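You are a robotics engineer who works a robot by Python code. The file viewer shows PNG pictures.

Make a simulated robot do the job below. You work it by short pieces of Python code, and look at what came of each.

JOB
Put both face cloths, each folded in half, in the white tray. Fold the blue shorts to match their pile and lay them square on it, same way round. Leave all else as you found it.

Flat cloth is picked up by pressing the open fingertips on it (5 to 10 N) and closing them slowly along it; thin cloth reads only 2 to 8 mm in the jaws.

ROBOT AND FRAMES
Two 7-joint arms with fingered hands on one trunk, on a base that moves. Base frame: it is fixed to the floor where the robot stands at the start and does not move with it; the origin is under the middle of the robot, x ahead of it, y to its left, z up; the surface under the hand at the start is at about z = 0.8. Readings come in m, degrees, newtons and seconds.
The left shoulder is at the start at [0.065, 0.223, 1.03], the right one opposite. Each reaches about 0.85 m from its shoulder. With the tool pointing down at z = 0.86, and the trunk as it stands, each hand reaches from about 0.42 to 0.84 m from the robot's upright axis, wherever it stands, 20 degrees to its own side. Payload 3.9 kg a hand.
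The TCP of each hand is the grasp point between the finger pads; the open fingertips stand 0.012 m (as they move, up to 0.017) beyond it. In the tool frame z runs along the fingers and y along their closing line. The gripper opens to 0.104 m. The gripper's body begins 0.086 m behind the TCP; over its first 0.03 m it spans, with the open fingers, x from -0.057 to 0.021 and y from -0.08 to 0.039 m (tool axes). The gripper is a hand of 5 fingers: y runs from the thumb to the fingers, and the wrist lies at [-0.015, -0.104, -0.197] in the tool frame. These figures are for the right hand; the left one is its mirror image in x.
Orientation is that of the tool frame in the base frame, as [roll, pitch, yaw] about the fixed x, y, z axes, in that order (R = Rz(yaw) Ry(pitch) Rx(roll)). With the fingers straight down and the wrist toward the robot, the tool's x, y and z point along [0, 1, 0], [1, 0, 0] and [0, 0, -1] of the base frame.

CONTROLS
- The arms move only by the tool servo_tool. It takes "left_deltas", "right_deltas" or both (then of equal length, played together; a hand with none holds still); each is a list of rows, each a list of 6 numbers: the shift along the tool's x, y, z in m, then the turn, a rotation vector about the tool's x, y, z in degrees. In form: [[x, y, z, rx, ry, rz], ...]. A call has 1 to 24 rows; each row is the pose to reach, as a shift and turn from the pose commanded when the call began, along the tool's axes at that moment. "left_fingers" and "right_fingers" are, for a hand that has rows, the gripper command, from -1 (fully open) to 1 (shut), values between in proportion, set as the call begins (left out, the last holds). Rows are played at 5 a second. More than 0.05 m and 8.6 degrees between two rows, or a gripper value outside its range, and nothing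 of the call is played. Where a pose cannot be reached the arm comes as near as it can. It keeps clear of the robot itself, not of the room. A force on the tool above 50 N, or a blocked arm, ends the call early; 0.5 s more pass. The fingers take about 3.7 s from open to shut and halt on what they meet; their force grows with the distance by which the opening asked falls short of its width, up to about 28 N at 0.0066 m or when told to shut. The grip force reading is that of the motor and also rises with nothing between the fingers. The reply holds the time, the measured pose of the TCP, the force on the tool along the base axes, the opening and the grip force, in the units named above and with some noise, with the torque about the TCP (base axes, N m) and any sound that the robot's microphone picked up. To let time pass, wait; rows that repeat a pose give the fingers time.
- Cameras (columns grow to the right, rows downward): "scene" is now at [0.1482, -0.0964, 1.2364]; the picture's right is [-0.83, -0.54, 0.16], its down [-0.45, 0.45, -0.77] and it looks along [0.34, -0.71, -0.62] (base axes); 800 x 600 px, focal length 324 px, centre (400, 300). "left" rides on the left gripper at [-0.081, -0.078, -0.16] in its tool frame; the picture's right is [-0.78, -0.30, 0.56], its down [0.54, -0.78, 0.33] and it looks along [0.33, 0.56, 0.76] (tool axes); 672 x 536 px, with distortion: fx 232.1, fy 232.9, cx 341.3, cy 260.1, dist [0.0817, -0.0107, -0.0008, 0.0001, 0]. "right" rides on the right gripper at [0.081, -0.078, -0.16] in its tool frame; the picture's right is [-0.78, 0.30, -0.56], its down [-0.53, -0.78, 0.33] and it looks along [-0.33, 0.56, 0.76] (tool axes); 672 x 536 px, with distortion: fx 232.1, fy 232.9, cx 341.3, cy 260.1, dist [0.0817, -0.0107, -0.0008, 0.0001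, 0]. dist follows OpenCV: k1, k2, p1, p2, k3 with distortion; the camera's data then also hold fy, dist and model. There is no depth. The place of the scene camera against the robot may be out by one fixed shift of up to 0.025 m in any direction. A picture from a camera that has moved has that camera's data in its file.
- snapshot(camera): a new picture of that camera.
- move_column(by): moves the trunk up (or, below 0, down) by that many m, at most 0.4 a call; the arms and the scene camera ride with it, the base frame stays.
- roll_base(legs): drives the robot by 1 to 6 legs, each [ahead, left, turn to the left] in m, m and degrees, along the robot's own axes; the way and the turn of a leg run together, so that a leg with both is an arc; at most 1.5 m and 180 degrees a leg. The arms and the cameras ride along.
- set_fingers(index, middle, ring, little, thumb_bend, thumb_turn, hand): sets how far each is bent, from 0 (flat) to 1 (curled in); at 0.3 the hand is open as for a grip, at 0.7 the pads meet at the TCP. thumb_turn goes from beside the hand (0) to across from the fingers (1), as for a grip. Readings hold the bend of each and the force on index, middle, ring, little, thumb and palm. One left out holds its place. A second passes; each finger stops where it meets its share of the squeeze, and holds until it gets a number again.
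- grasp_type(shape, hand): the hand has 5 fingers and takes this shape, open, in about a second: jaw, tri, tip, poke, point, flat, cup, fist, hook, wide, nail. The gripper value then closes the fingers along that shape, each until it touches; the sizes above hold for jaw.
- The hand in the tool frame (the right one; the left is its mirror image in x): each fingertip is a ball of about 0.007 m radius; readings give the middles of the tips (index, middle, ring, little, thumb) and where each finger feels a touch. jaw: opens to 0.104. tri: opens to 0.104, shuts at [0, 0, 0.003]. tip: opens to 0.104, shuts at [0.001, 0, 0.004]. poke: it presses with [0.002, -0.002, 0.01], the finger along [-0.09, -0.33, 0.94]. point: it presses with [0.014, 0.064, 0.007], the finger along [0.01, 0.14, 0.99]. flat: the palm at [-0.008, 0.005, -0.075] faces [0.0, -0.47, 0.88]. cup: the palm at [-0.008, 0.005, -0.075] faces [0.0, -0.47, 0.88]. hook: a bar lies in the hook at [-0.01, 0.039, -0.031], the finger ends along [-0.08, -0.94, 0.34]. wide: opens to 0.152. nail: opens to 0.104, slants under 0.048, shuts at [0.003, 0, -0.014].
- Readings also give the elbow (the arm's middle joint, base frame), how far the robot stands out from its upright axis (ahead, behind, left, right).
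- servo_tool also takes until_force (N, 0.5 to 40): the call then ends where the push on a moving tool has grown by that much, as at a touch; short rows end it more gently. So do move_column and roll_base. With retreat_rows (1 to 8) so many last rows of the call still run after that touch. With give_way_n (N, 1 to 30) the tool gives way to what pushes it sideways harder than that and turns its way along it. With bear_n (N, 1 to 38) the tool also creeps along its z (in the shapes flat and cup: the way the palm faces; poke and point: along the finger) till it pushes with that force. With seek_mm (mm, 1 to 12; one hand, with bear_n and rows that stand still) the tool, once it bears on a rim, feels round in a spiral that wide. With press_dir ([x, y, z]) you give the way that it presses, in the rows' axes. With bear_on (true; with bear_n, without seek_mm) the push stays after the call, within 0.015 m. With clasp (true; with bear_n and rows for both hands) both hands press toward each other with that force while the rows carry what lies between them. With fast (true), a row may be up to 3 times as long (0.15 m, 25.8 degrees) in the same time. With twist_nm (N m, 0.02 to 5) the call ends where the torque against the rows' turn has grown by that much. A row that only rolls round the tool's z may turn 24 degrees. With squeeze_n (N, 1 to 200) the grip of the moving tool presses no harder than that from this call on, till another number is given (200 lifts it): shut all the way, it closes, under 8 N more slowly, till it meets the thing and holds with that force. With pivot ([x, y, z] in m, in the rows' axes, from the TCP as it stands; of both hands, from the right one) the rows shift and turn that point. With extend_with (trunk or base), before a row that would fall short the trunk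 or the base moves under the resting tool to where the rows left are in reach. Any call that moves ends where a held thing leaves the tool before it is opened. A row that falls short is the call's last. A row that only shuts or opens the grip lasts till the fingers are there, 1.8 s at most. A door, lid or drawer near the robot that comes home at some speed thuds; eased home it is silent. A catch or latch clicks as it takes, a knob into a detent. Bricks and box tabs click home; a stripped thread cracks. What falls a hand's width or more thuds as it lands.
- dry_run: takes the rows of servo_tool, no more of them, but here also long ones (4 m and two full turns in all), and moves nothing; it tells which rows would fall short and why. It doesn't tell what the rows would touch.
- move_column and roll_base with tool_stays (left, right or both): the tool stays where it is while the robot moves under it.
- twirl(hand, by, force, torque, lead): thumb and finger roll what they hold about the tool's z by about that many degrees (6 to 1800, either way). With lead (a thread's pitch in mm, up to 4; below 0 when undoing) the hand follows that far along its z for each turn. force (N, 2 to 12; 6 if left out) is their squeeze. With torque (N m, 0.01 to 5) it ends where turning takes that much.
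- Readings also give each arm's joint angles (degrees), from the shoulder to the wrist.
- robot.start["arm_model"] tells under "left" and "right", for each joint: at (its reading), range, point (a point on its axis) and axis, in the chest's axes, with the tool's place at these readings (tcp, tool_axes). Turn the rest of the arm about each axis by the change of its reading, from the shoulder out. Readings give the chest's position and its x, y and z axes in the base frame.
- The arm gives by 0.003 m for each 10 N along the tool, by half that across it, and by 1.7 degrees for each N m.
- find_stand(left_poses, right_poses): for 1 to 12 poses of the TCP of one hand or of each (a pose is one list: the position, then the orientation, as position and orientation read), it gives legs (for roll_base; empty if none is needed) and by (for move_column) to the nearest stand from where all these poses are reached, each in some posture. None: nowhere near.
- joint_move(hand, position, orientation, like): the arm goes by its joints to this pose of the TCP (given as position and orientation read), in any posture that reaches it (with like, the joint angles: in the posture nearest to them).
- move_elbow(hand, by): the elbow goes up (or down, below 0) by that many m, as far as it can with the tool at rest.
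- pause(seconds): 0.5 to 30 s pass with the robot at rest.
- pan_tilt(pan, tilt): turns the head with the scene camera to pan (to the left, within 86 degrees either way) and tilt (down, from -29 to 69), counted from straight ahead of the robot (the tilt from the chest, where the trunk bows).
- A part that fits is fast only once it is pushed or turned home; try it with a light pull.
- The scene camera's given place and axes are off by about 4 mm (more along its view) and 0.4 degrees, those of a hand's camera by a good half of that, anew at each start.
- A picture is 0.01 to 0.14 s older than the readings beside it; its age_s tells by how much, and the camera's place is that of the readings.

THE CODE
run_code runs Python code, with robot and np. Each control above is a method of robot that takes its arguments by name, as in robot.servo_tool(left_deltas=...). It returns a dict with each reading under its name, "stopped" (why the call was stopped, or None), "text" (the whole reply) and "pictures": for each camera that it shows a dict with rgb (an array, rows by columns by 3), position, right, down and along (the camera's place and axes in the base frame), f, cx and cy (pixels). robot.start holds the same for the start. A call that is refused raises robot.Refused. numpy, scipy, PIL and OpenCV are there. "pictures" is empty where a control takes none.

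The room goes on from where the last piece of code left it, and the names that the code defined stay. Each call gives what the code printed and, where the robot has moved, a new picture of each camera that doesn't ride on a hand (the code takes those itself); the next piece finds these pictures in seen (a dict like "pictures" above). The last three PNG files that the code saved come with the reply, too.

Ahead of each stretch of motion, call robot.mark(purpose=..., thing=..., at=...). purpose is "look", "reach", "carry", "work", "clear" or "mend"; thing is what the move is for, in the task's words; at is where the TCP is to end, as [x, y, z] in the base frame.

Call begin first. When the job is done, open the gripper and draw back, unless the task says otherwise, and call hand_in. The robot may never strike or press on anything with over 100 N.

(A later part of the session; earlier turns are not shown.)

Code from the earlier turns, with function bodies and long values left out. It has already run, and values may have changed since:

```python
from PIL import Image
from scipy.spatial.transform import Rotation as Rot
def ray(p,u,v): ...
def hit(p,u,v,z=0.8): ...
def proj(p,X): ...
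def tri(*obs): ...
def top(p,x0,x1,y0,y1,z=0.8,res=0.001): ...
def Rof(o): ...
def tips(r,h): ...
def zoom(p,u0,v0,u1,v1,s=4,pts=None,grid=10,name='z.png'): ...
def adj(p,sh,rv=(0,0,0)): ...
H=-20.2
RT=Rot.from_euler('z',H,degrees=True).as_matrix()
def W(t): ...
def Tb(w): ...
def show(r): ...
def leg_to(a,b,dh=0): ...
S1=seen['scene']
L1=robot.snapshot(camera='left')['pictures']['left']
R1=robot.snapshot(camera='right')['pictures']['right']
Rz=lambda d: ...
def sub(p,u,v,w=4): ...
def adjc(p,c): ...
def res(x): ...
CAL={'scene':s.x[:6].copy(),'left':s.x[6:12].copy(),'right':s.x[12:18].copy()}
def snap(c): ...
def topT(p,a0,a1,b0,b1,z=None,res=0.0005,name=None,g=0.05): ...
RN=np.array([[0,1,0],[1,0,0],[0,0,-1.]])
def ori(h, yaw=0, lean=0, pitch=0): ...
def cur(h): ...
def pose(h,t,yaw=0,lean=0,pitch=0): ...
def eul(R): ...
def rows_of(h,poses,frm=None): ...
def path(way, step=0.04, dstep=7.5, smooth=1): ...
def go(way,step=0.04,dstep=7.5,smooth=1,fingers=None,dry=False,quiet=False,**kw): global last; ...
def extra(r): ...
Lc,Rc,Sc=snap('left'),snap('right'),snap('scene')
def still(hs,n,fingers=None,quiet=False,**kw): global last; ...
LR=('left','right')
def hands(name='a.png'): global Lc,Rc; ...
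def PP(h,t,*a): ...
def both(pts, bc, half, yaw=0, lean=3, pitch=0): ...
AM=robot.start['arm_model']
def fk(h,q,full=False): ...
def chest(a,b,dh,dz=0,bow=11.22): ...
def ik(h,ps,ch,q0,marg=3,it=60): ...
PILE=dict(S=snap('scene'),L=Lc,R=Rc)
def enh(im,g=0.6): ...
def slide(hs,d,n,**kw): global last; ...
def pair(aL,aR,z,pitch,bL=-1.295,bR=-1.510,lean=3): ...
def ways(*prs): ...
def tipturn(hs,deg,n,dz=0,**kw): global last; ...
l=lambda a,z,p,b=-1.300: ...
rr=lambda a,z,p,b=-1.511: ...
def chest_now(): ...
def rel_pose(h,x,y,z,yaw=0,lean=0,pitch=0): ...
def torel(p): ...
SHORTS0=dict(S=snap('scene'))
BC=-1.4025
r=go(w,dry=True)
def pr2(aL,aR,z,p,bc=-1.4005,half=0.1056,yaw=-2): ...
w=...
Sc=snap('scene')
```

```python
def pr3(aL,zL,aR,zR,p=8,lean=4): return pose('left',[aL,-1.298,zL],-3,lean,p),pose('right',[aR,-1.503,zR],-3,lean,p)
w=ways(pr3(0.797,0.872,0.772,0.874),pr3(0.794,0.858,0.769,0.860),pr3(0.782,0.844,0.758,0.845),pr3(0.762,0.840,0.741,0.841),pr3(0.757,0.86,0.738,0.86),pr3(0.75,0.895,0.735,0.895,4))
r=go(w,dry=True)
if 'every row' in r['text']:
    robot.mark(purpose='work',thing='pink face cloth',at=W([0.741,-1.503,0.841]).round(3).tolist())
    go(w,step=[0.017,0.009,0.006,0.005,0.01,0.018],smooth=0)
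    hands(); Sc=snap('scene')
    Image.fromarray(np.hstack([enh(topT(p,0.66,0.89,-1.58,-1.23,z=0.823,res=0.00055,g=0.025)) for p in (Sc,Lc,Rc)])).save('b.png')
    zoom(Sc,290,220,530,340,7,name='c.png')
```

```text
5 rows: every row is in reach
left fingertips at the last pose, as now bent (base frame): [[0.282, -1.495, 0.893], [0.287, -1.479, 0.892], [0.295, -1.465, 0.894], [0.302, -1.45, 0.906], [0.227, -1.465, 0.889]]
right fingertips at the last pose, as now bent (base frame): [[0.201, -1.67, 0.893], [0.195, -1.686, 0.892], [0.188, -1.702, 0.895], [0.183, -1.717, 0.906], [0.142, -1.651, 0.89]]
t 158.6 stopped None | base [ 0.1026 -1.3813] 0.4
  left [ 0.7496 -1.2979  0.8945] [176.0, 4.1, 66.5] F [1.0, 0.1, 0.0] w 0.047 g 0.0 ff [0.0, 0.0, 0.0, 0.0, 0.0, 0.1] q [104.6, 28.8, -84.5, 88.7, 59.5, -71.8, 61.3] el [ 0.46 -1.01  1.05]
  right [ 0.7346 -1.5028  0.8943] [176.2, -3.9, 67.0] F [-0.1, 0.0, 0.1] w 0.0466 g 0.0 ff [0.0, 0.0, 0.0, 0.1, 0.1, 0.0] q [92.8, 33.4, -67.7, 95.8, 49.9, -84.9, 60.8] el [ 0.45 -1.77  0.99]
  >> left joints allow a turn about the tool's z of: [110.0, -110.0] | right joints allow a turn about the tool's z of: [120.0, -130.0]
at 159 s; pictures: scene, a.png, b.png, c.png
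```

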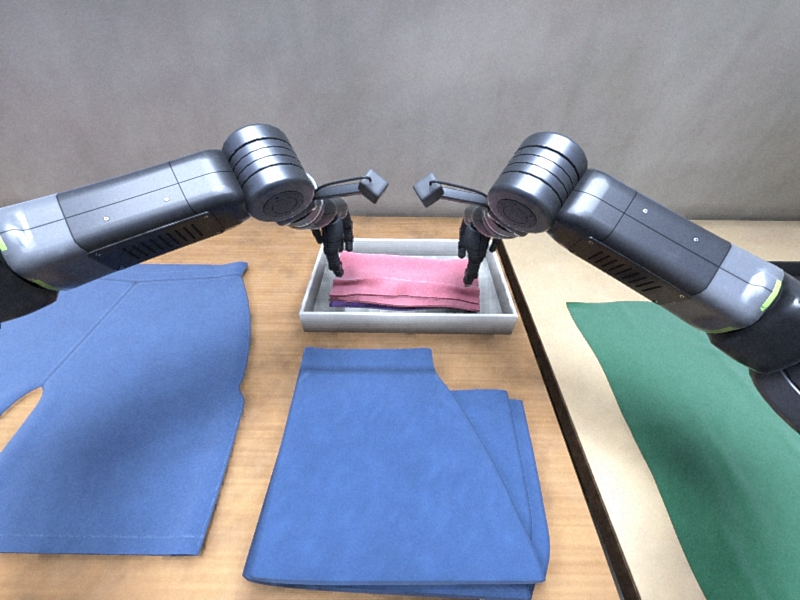

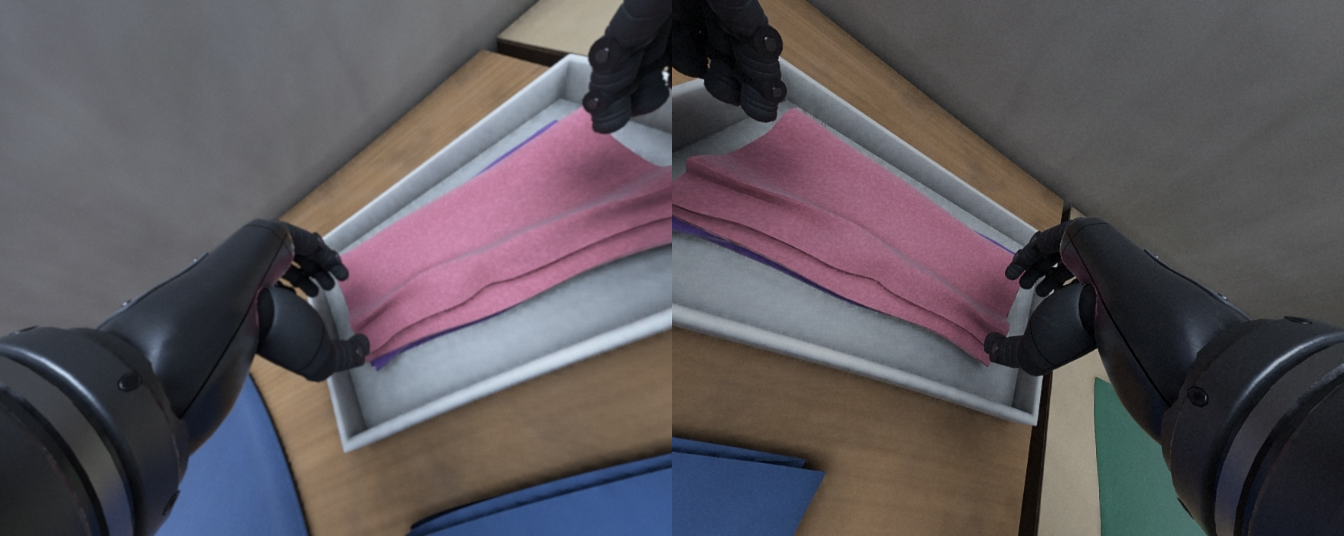

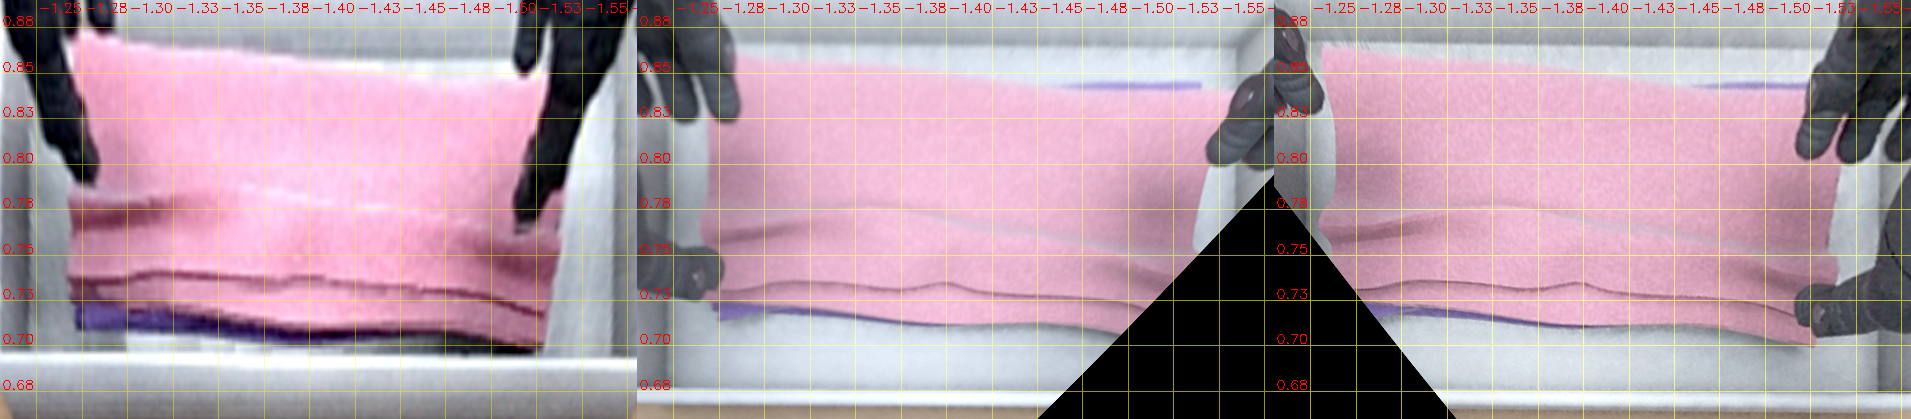

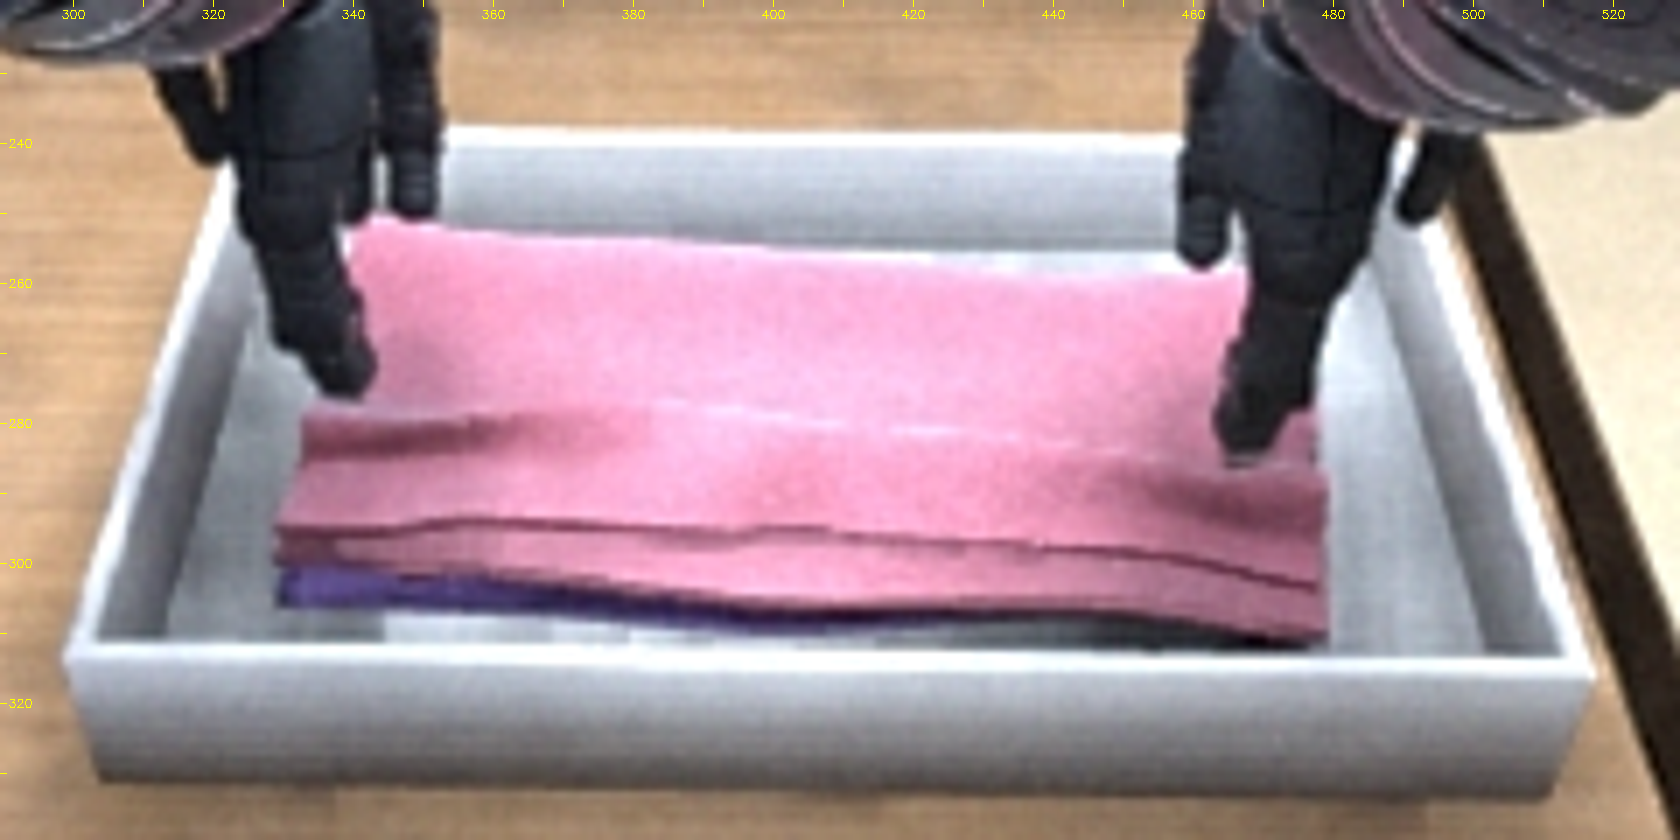

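```python
S3=PILE['S3']; S2=PILE['S2']; Sp=PILE['S']; Lp,Rp=PILE['L'],PILE['R']
pts={'waist L':[(S3,304,347),(Sp,287,337),(S2,373,365),(Lp,393,391)],
'waist R':[(S3,431,348),(Sp,409,338),(S2,509,387),(Lp,566,325),(Rp,873-672,349)],
'hem top':[(S3,508,391),(Sp,478,376),(S2,596,455),(Rp,922-672,448)],
'hem low':[(S3,523,400),(Sp,493,385),(S2,614,470),(Rp,933-672,469)],
'fold L':[(S3,242,575),(Sp,220,544)],'fold R':[(S3,545,581),(Sp,502,546)]}
PP_={}
for n,o in pts.items():
    X,e=tri(*[(p,*sub(p,u,v)) for p,u,v in o]); PP_[n]=Tb(X); print(n,Tb(X).round(4),e)
Image.fromarray(np.hstack([enh(topT(p,0.31,0.66,-1.59,-1.21,z=0.826,res=0.0005,g=0.025),1.0) for p in (Sp,S3)])).save('a.png')
zoom(enh(Sp['rgb'],1.0),200,320,540,590,5,name='b.png')
Image.fromarray(np.hstack([topT(p,0.33,0.90,b0,b1,z=0.808,res=0.0007,g=0.05) for p,b0,b1 in ((SHORTS0['S'],-1.0,-0.53),(S3,-1.23,-0.78))])).save('c.png')
```

```text
waist L [ 0.6156 -1.2506  0.8293] [0.001, 0.0008, 0.0012, 0.0003]
waist R [ 0.6149 -1.4402  0.8289] [0.0012, 0.002, 0.0035, 0.0004, 0.0011]
hem top [ 0.5477 -1.5374  0.8245] [0.0009, 0.0015, 0.0011, 0.0024]
hem low [ 0.5343 -1.5565  0.822 ] [0.0004, 0.0011, 0.0014, 0.0007]
fold L [ 0.3554 -1.2421  0.8096] [0.0001, 0.0001]
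fold R [ 0.3517 -1.5294  0.823 ] [0.0005, 0.0005]
at 159 s; pictures: a.png, b.png, c.png
```

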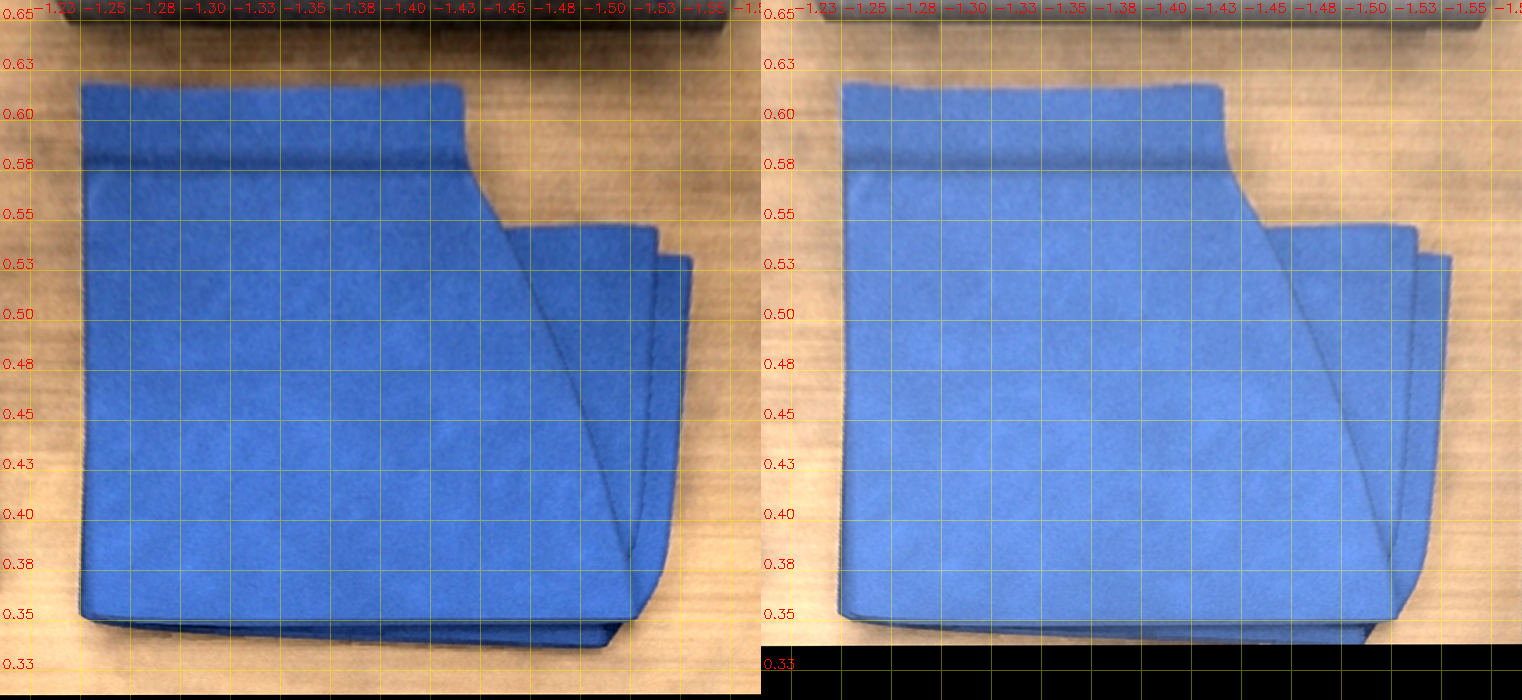

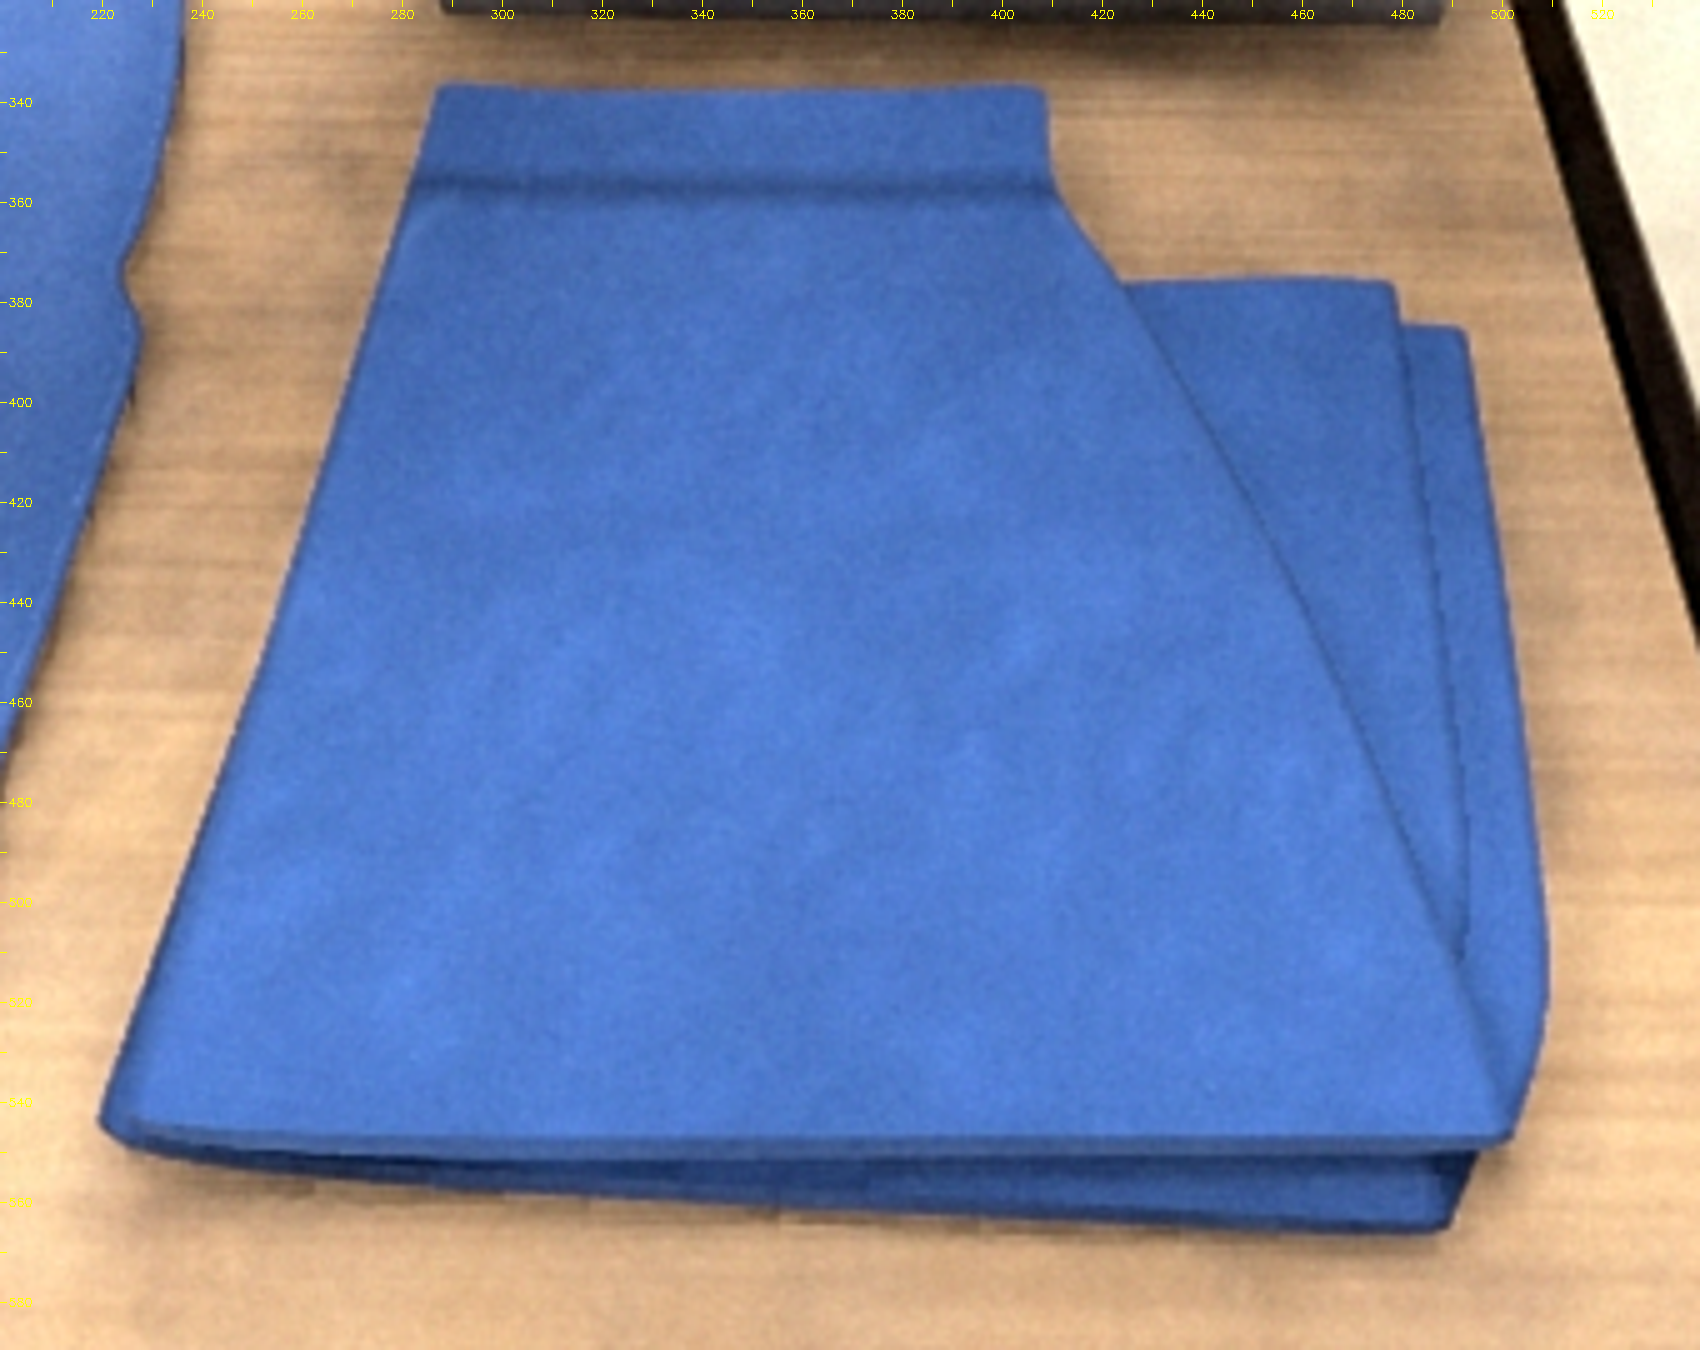

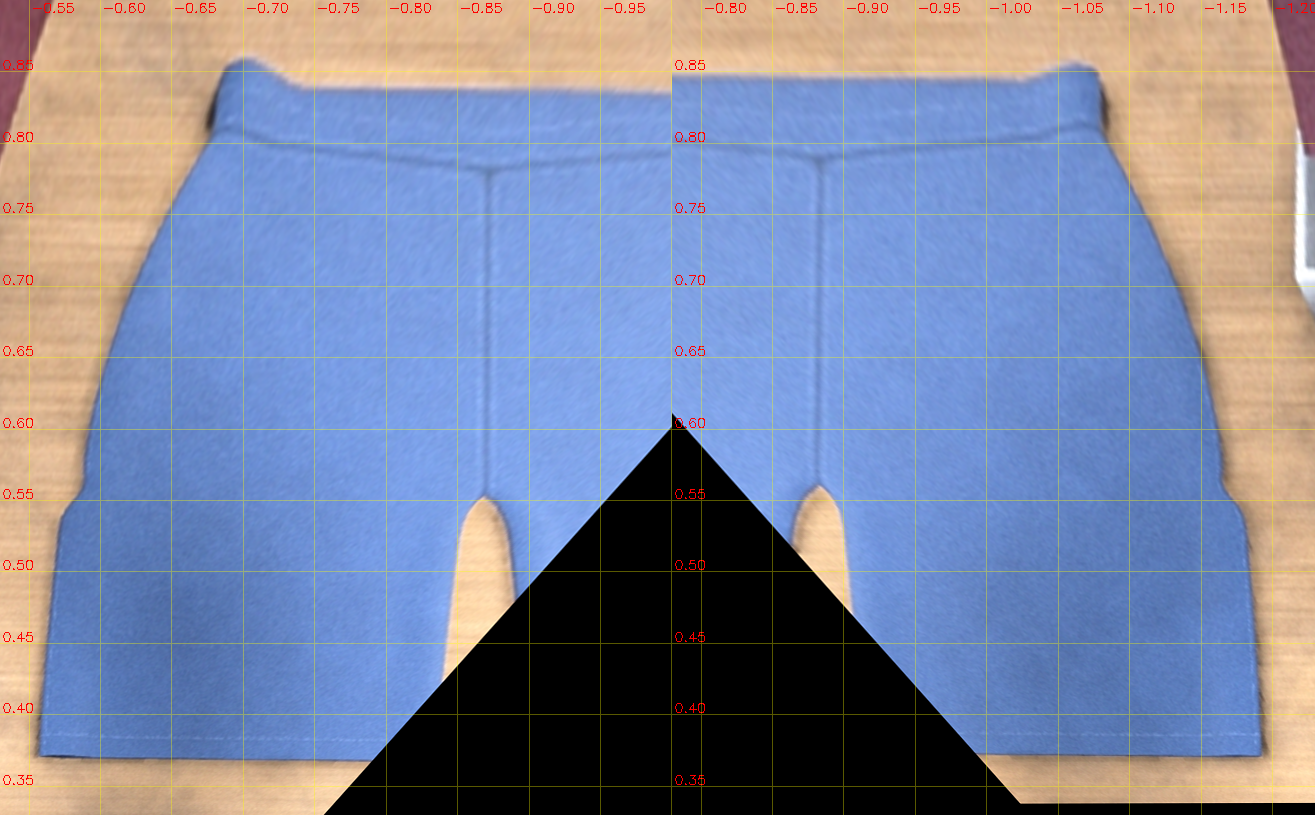

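```python
SA=SHORTS0['S']; S1c=adjc(S1,CAL['scene']); L1c=adjc(L1,CAL['left']); R1c=adjc(R1,CAL['right'])
pts={'hem L out':[(SA,570,537),(S1c,527,443),(R1c,80,191),(L1c,664,410)],
'hem L in':[(S1c,747,446),(R1c,289,305),(S2,0,470)][:2],
'hem R in':[(S2,29,503),(R1c,322,324)],
'hem R out':[(S3,201,555),(Sp,181,526),(S2,255,570)],
'crotch':[(SA,738,384),(S3,43,387),(S1c,683,334),(S2,134,361)],
'seam T':[(SA,653,281),(S3,135,281),(S2,222,270)],
'waist L':[(SA,549,258),(S3,59,258),(S1c,526,235),(R1c,317,105),(S2,161,240)],
'waist R':[(SA,729,261),(S3,246,261),(S2,322,263),(Sp,234,257)],
'notch L':[(SA,539,391),(S1c,509,341),(L1c,505,214)]}
for n,o in pts.items():
    X,e=tri(*[(p,*sub(p,u,v)) for p,u,v in o]); print(n,Tb(X).round(4),e)
zoom(enh(SA['rgb'],1.0),520,245,620,330,9,name='a.png'); zoom(enh(SA['rgb'],1.0),530,470,650,550,9,name='b.png')
zoom(enh(L1c['rgb'],0.8),430,0,560,110,8,name='c.png')
```

```text
hem L out [ 0.371  -0.5562  0.8044] [0.0011, 0.0017, 0.0015, 0.0025]
hem L in [ 0.369  -0.8411  0.802 ] [0.0004, 0.0004]
hem R in [ 0.372  -0.9079  0.8006] [0.0042, 0.0042]
hem R out [ 0.3728 -1.1902  0.7988] [0.0008, 0.0005, 0.0003]
crotch [ 0.561  -0.8773  0.8011] [0.0037, 0.003, 0.0035, 0.0042]
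seam T [ 0.7907 -0.8804  0.8051] [0.0051, 0.0021, 0.0032]
waist L [ 0.8519 -0.6906  0.8137] [0.0035, 0.0048, 0.004, 0.0029, 0.0028]
waist R [ 0.8518 -1.076   0.8077] [0.0028, 0.0008, 0.0015, 0.0007]
notch L [ 0.5575 -0.5859  0.7817] [0.0011, 0.0007, 0.0013]
at 159 s; pictures: a.png, b.png, c.png
```

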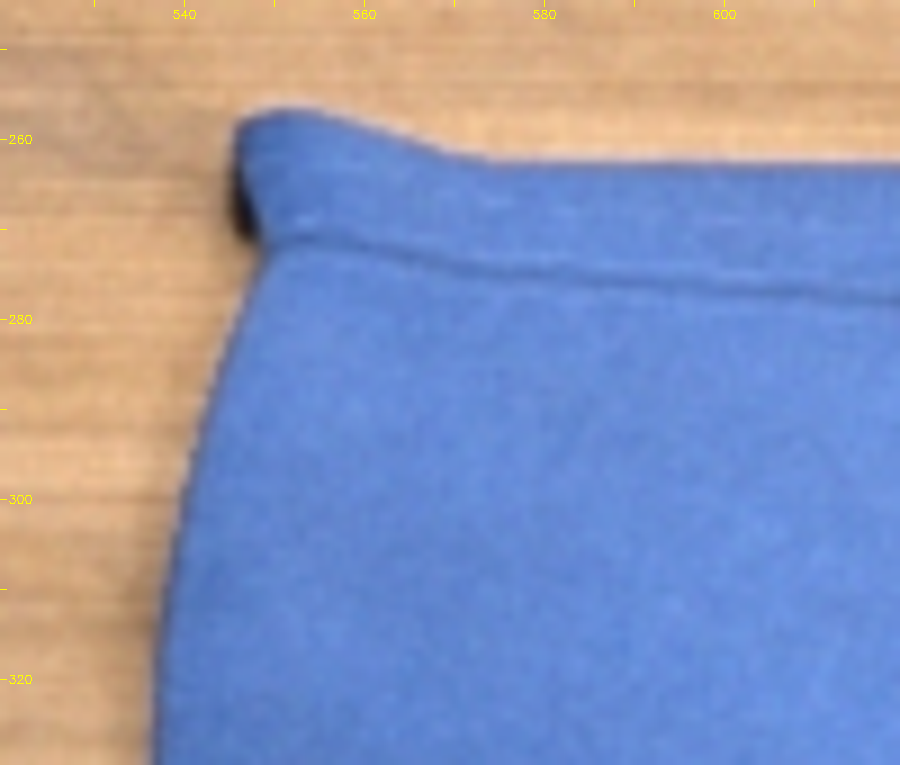

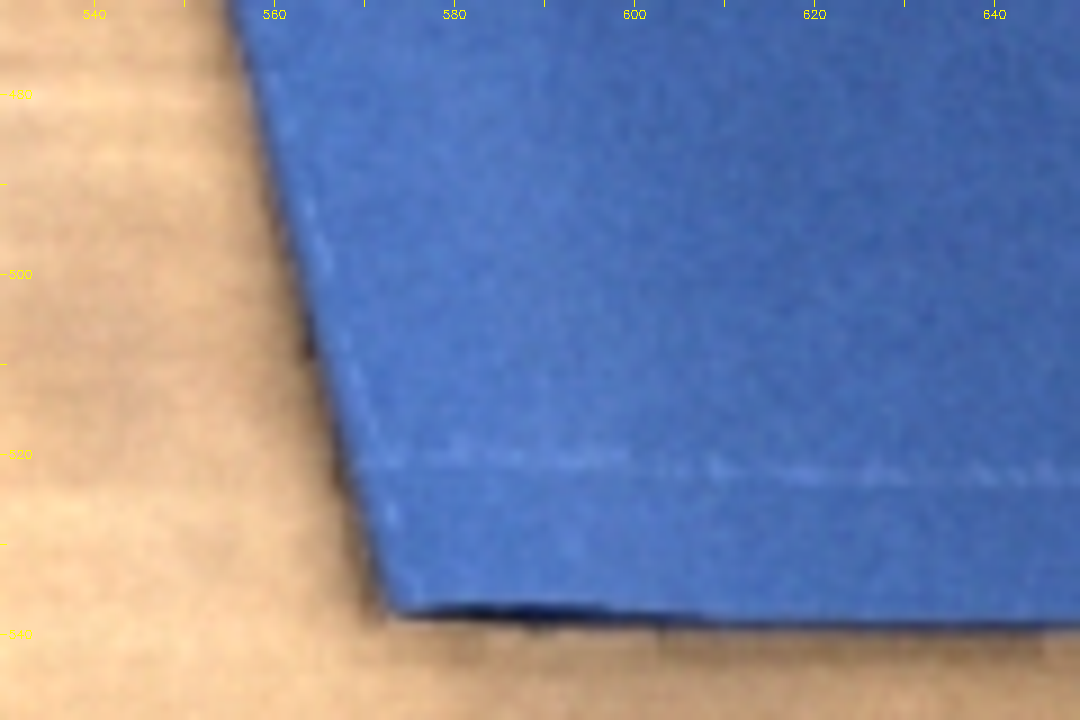

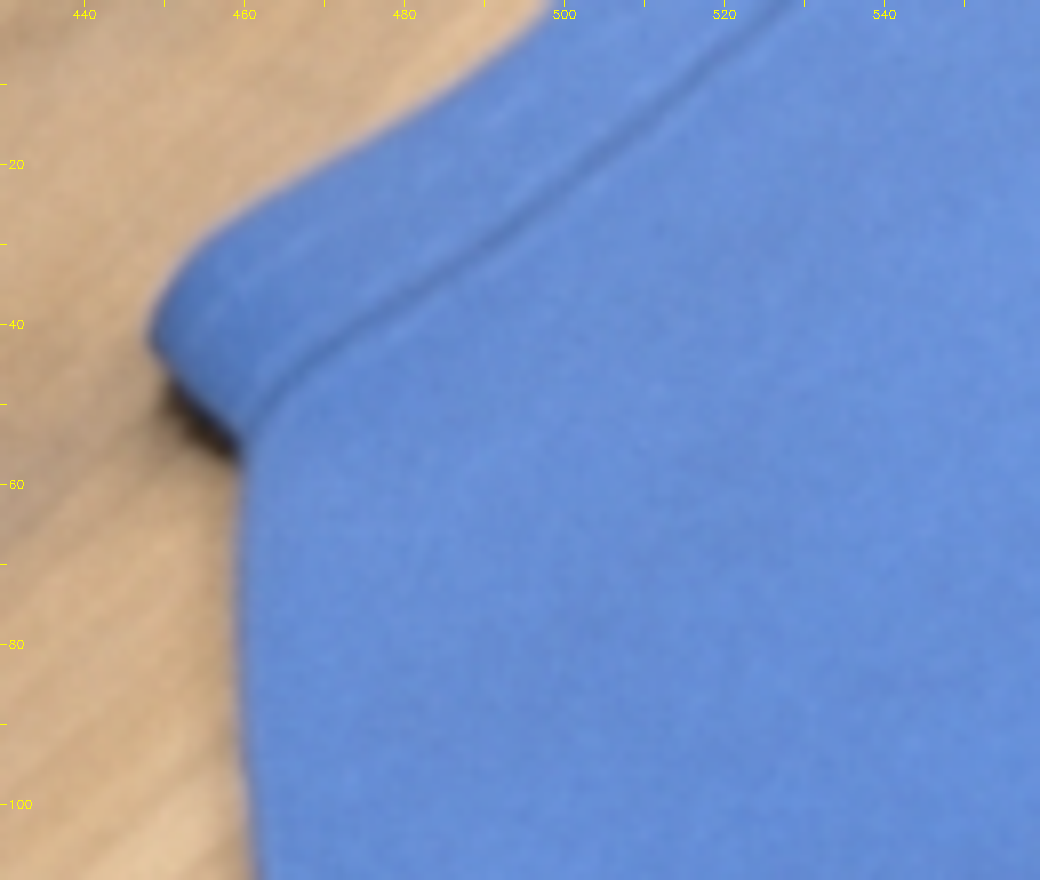

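```python
def oriT(h,yaw,tilt=0,roll=0):
    # yaw in the table frame; tilt: top of the hand to the right (-b); roll: top of the hand toward the table's front edge (-a)
    return RT@Rot.from_euler('y',-roll,degrees=True).as_matrix()@Rot.from_euler('x',tilt,degrees=True).as_matrix()@Rz(yaw)@RN
BFh,BFw=-0.874,-0.881
def fold_pose(h,t,yl=-80,yr=75,tiltmax=35,rollr=0):
    # t from 0 (pinch) over 1 (top) to 2 (laid)
    a,r,bf=(0.395,0.272,BFh) if h=='left' else (0.82,0.165,BFw)
    return W([a,bf+r*(1-t)+(0.012*(1-t) if t<1 else 0),0.815+r*0.95*(1-abs(1-t))+0.004*t]),oriT(h,yl if h=='left' else yr,tiltmax*max(0,t-1)*(1 if h=='left' else 0.6),rollr if h=='right' else 0)
QL=[110,45,-80,115,65,-90,75];QR=[98,50,-60,115,70,-94,58]
def feas(a0,b0,dh,ts,dz=0,**k):
    ch=chest(a0,b0,dh,dz); out=[]
    for h,q in (('left',QL),('right',QR)):
        em=0;qs=[]
        for t in ts:
            q,e=ik(h,fold_pose(h,t,**k),ch,q,marg=5,it=40); em=max(em,e); qs.append(q.round())
            if em>0.004: return None
        out.append(qs)
    return out
def relxy(p,a0,b0,dh): return (Tb(p)-[a0,b0,0])@Rz(dh)
import itertools
res1=[];res2=[]
for dh,a0,b0 in itertools.product((0,15,30,45),(0.0,0.04,0.08,0.12),np.arange(-0.6,-1.45,-0.08)):
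    if b0>-1.05 and feas(a0,b0,dh,(0,0.5,1)): res1.append((dh,a0,round(b0,2)))
    if b0<-0.8 and feas(a0,b0,dh,(1,1.5,2)): res2.append((dh,a0,round(b0,2)))
for nm,rs,ts in (('up',res1,(0,1)),('down',res2,(1,2))):
    print(nm)
    for dh,a0,b0 in rs: print('  ',dh,a0,b0,[relxy(fold_pose(h,t)[0],a0,b0,dh)[:2].round(2).tolist() for h in LR for t in ts])
```

```text
up
   15 0.08 -0.68 [[0.33, 0.01], [0.25, -0.27], [0.71, -0.21], [0.66, -0.39]]
   15 0.08 -0.76 [[0.35, 0.08], [0.27, -0.19], [0.73, -0.14], [0.68, -0.31]]
   15 0.12 -0.68 [[0.29, 0.02], [0.22, -0.26], [0.67, -0.2], [0.62, -0.38]]
   15 0.12 -0.76 [[0.31, 0.09], [0.24, -0.18], [0.69, -0.13], [0.64, -0.3]]
   15 0.12 -0.84 [[0.33, 0.17], [0.26, -0.1], [0.71, -0.05], [0.67, -0.22]]
   30 0.04 -0.76 [[0.39, -0.03], [0.25, -0.28], [0.7, -0.34], [0.61, -0.49]]
   30 0.04 -0.84 [[0.43, 0.04], [0.29, -0.21], [0.74, -0.27], [0.65, -0.43]]
   30 0.08 -0.76 [[0.36, -0.01], [0.22, -0.26], [0.67, -0.32], [0.58, -0.47]]
   30 0.08 -0.84 [[0.4, 0.06], [0.26, -0.19], [0.71, -0.25], [0.62, -0.41]]
   30 0.08 -0.92 [[0.44, 0.13], [0.3, -0.12], [0.75, -0.18], [0.66, -0.34]]
   30 0.12 -0.76 [[0.32, 0.01], [0.18, -0.24], [0.63, -0.3], [0.55, -0.45]]
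   30 0.12 -0.84 [[0.36, 0.08], [0.22, -0.17], [0.67, -0.23], [0.59, -0.39]]
   30 0.12 -0.92 [[0.4, 0.15], [0.26, -0.1], [0.71, -0.16], [0.63, -0.32]]
   30 0.12 -1.0 [[0.44, 0.22], [0.3, -0.03], [0.75, -0.09], [0.67, -0.25]]
   45 0.04 -0.84 [[0.43, -0.07], [0.23, -0.28], [0.65, -0.46], [0.52, -0.58]]
   45 0.04 -0.92 [[0.48, -0.02], [0.28, -0.22], [0.7, -0.4], [0.58, -0.52]]
   45 0.08 -0.84 [[0.4, -0.05], [0.2, -0.25], [0.62, -0.43], [0.49, -0.55]]
   45 0.08 -0.92 [[0.46, 0.01], [0.26, -0.19], [0.68, -0.37], [0.55, -0.5]]
   45 0.08 -1.0 [[0.51, 0.07], [0.31, -0.13], [0.73, -0.31], [0.61, -0.44]]
   45 0.12 -0.76 [[0.31, -0.07], [0.11, -0.28], [0.53, -0.46], [0.41, -0.58]]
   45 0.12 -0.84 [[0.37, -0.02], [0.17, -0.22], [0.59, -0.4], [0.47, -0.52]]
   45 0.12 -0.92 [[0.43, 0.04], [0.23, -0.16], [0.65, -0.34], [0.52, -0.47]]
   45 0.12 -1.0 [[0.48, 0.1], [0.28, -0.11], [0.7, -0.29], [0.58, -0.41]]
down
   30 0.12 -1.16 [[0.38, 0.11], [0.25, -0.13], [0.75, -0.11], [0.66, -0.25]]
   45 0.12 -1.24 [[0.45, 0.06], [0.26, -0.13], [0.75, -0.24], [0.63, -0.36]]
at 159 s; pictures: none, as the robot has not moved
```

```python
import time
print(BFh,BFw,QL,QR,RN,H)
print(AM['left']['range'],AM['right']['range'])
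S=snap('scene'); Image.fromarray(S['rgb']).save('a.png')
topT(SHORTS0['S'],0.28,0.95,-1.6,-0.45,res=0.001,name='b.png')
Image.fromarray(SHORTS0['S']['rgb']).save('c.png')
```

```text
-0.874 -0.881 [110, 45, -80, 115, 65, -90, 75] [98, 50, -60, 115, 70, -94, 58] [[ 0.  1.  0.]
 [ 1.  0.  0.]
 [ 0.  0. -1.]] -20.2
[[-66.0, 170.0], [-23.0, 147.0], [-147.0, 147.0], [2.0, 144.0], [-164.0, 164.0], [-115.0, 115.0], [-172.0, 172.0]] [[-66.0, 170.0], [-23.0, 147.0], [-147.0, 147.0], [2.0, 144.0], [-164.0, 164.0], [-115.0, 115.0], [-172.0, 172.0]]
at 159 s; pictures: a.png, b.png, c.png
```

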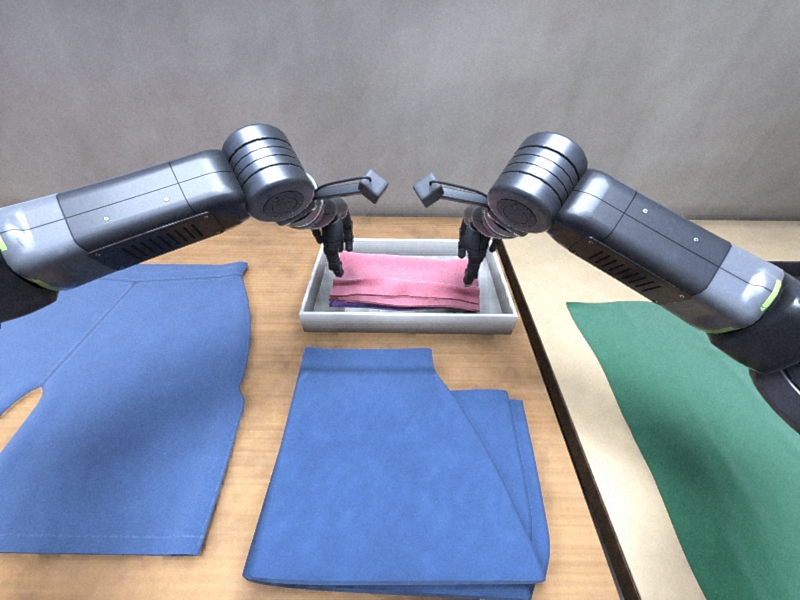

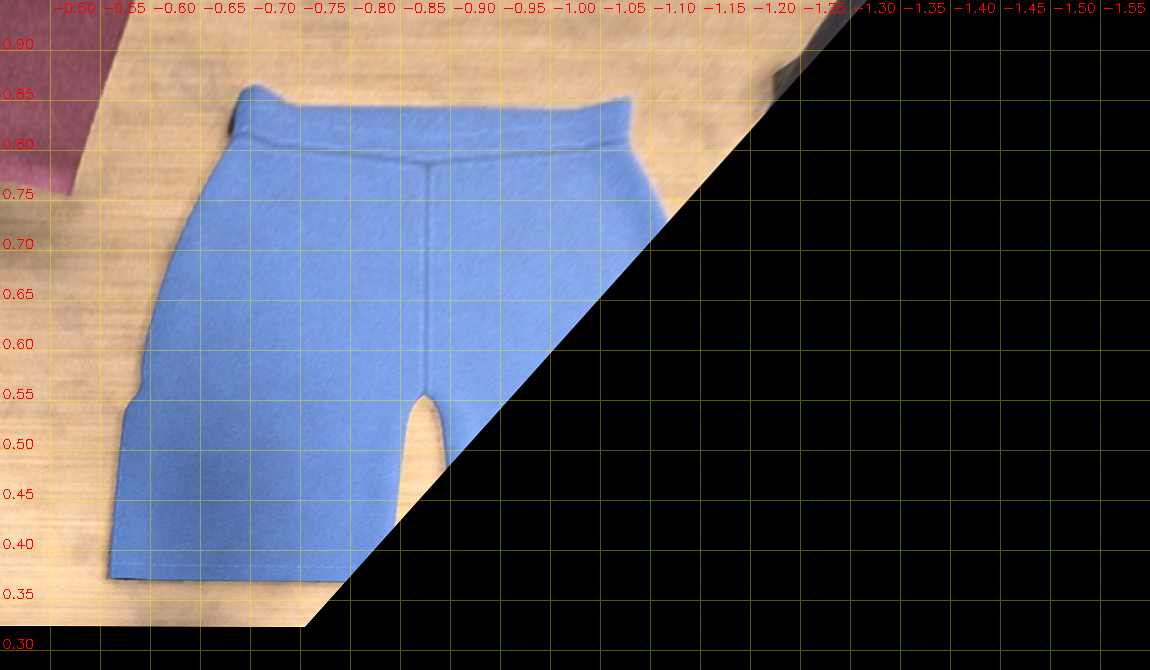

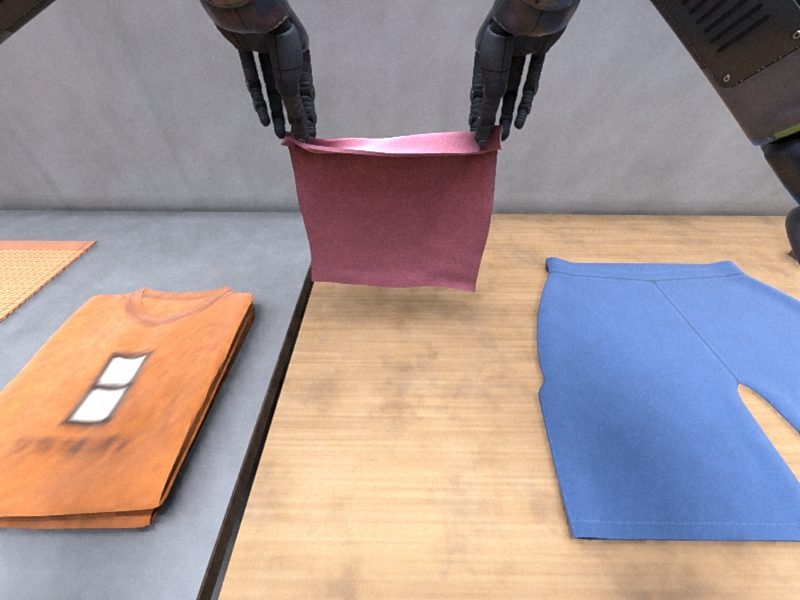

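```python
def fpos(kind,t,w=0.5):
    a,r,bf=(0.395,0.272,BFh) if kind=='hem' else (0.82,0.165,BFw)
    if t<=1: x,z=r*(1-t),r*t*0.97
    else:
        ph=np.radians(90*(2-t)); rho=r*(w+(1-w)/(np.cos(ph)+np.sin(ph))); x,z=-rho*np.cos(ph),rho*np.sin(ph)*0.97
    return np.array([a,bf+x,0.815+z+0.004*t])
def fp2(h,t,yh=80,yw=-70,th=(20,35),tw=(0,15),rw=0,rh=0):
    # right hand: hem, left hand: waist
    if h=='right': return W(fpos('hem',t)),oriT(h,yh,np.interp(t,[0,1,2],[0,*th]),rh*min(1,t))
    return W(fpos('w',t)),oriT(h,yw,np.interp(t,[0,1,2],[0,*tw]),rw*min(1,t))
def feas2(a0,b0,dh,ts,dz=0,**k):
    ch=chest(a0,b0,dh,dz); out=[]
    for h,q in (('left',QL),('right',QR)):
        qs=[]
        for t in ts:
            q,e=ik(h,fp2(h,t,**k),ch,q,marg=5,it=40); qs.append(q.round())
            if e>0.004: return None
        out.append(qs)
    return out
t0=time.time()
for name,ts in (('lift',[0,0.5,1]),('lay',[1,1.5,2])):
    for dh in (0,-15,-30,-45):
        for a0 in (0.04,0.08,0.12):
            ok=[round(b0,2) for b0 in np.arange(-0.36,-1.13,-0.06) if feas2(a0,b0,dh,ts)]
            print(name,dh,a0,ok)
print(time.time()-t0)
```

```text
lift 0 0.04 []
lift 0 0.08 []
lift 0 0.12 []
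lift -15 0.04 []
lift -15 0.08 []
lift -15 0.12 [np.float64(-0.72), np.float64(-0.78)]
lift -30 0.04 []
lift -30 0.08 [np.float64(-0.66), np.float64(-0.72)]
lift -30 0.12 [np.float64(-0.6), np.float64(-0.66), np.float64(-0.72)]
lift -45 0.04 []
lift -45 0.08 [np.float64(-0.6)]
lift -45 0.12 [np.float64(-0.54), np.float64(-0.6), np.float64(-0.66)]
lay 0 0.04 []
lay 0 0.08 []
lay 0 0.12 []
lay -15 0.04 []
lay -15 0.08 [np.float64(-1.02), np.float64(-1.08)]
lay -15 0.12 [np.float64(-0.9), np.float64(-0.96), np.float64(-1.02), np.float64(-1.08)]
lay -30 0.04 [np.float64(-0.96), np.float64(-1.02)]
lay -30 0.08 [np.float64(-0.84), np.float64(-0.9), np.float64(-0.96), np.float64(-1.02), np.float64(-1.08)]
lay -30 0.12 [np.float64(-0.78), np.float64(-0.84), np.float64(-0.9), np.float64(-0.96), np.float64(-1.02), np.float64(-1.08)]
lay -45 0.04 [np.float64(-0.84), np.float64(-0.9), np.float64(-0.96)]
lay -45 0.08 [np.float64(-0.78), np.float64(-0.84), np.float64(-0.9), np.float64(-0.96)]
lay -45 0.12 [np.float64(-0.72), np.float64(-0.78), np.float64(-0.84), np.float64(-0.9), np.float64(-0.96), np.float64(-1.02)]
3.676790237426758
at 159 s; pictures: none, as the robot has not moved
```

```python
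ts=[0,0.5,1,1.33,1.66,2]
for yw in (-70,-55):
  for dz in (0,-0.05):
    for dh in (-20,-30,-40,-50):
        for a0 in (0.12,0.15,0.18):
            ok=[float(round(b0,2)) for b0 in np.arange(-0.54,-0.93,-0.03) if feas2(a0,b0,dh,ts,dz=dz,yw=yw)]
            if ok: print('yw',yw,'dz',dz,'dh',dh,'a0',a0,ok)
def pl(ps): return [float(x) for x in ps[0]]+[float(x) for x in eul(ps[1])]
r=robot.find_stand(left_poses=[pl(fp2('left',t)) for t in ts],right_poses=[pl(fp2('right',t)) for t in ts])
print(r['text'])
```

```text
yw -70 dz 0 dh -30 a0 0.18 [-0.72]
yw -70 dz 0 dh -40 a0 0.15 [-0.69]
yw -70 dz 0 dh -40 a0 0.18 [-0.66, -0.69]
yw -70 dz 0 dh -50 a0 0.18 [-0.66]
yw -70 dz -0.05 dh -20 a0 0.18 [-0.78]
yw -70 dz -0.05 dh -30 a0 0.18 [-0.72]
yw -70 dz -0.05 dh -40 a0 0.15 [-0.69]
yw -70 dz -0.05 dh -40 a0 0.18 [-0.66, -0.69]
yw -55 dz 0 dh -20 a0 0.18 [-0.75]
yw -55 dz 0 dh -30 a0 0.18 [-0.72]
yw -55 dz 0 dh -40 a0 0.15 [-0.69]
yw -55 dz 0 dh -40 a0 0.18 [-0.66, -0.69]
yw -55 dz 0 dh -50 a0 0.18 [-0.66]
yw -55 dz -0.05 dh -20 a0 0.18 [-0.78]
yw -55 dz -0.05 dh -30 a0 0.18 [-0.72]
yw -55 dz -0.05 dh -40 a0 0.15 [-0.69]
yw -55 dz -0.05 dh -40 a0 0.18 [-0.66, -0.69]
legs: None
by: None
at 159 s; pictures: scene
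```

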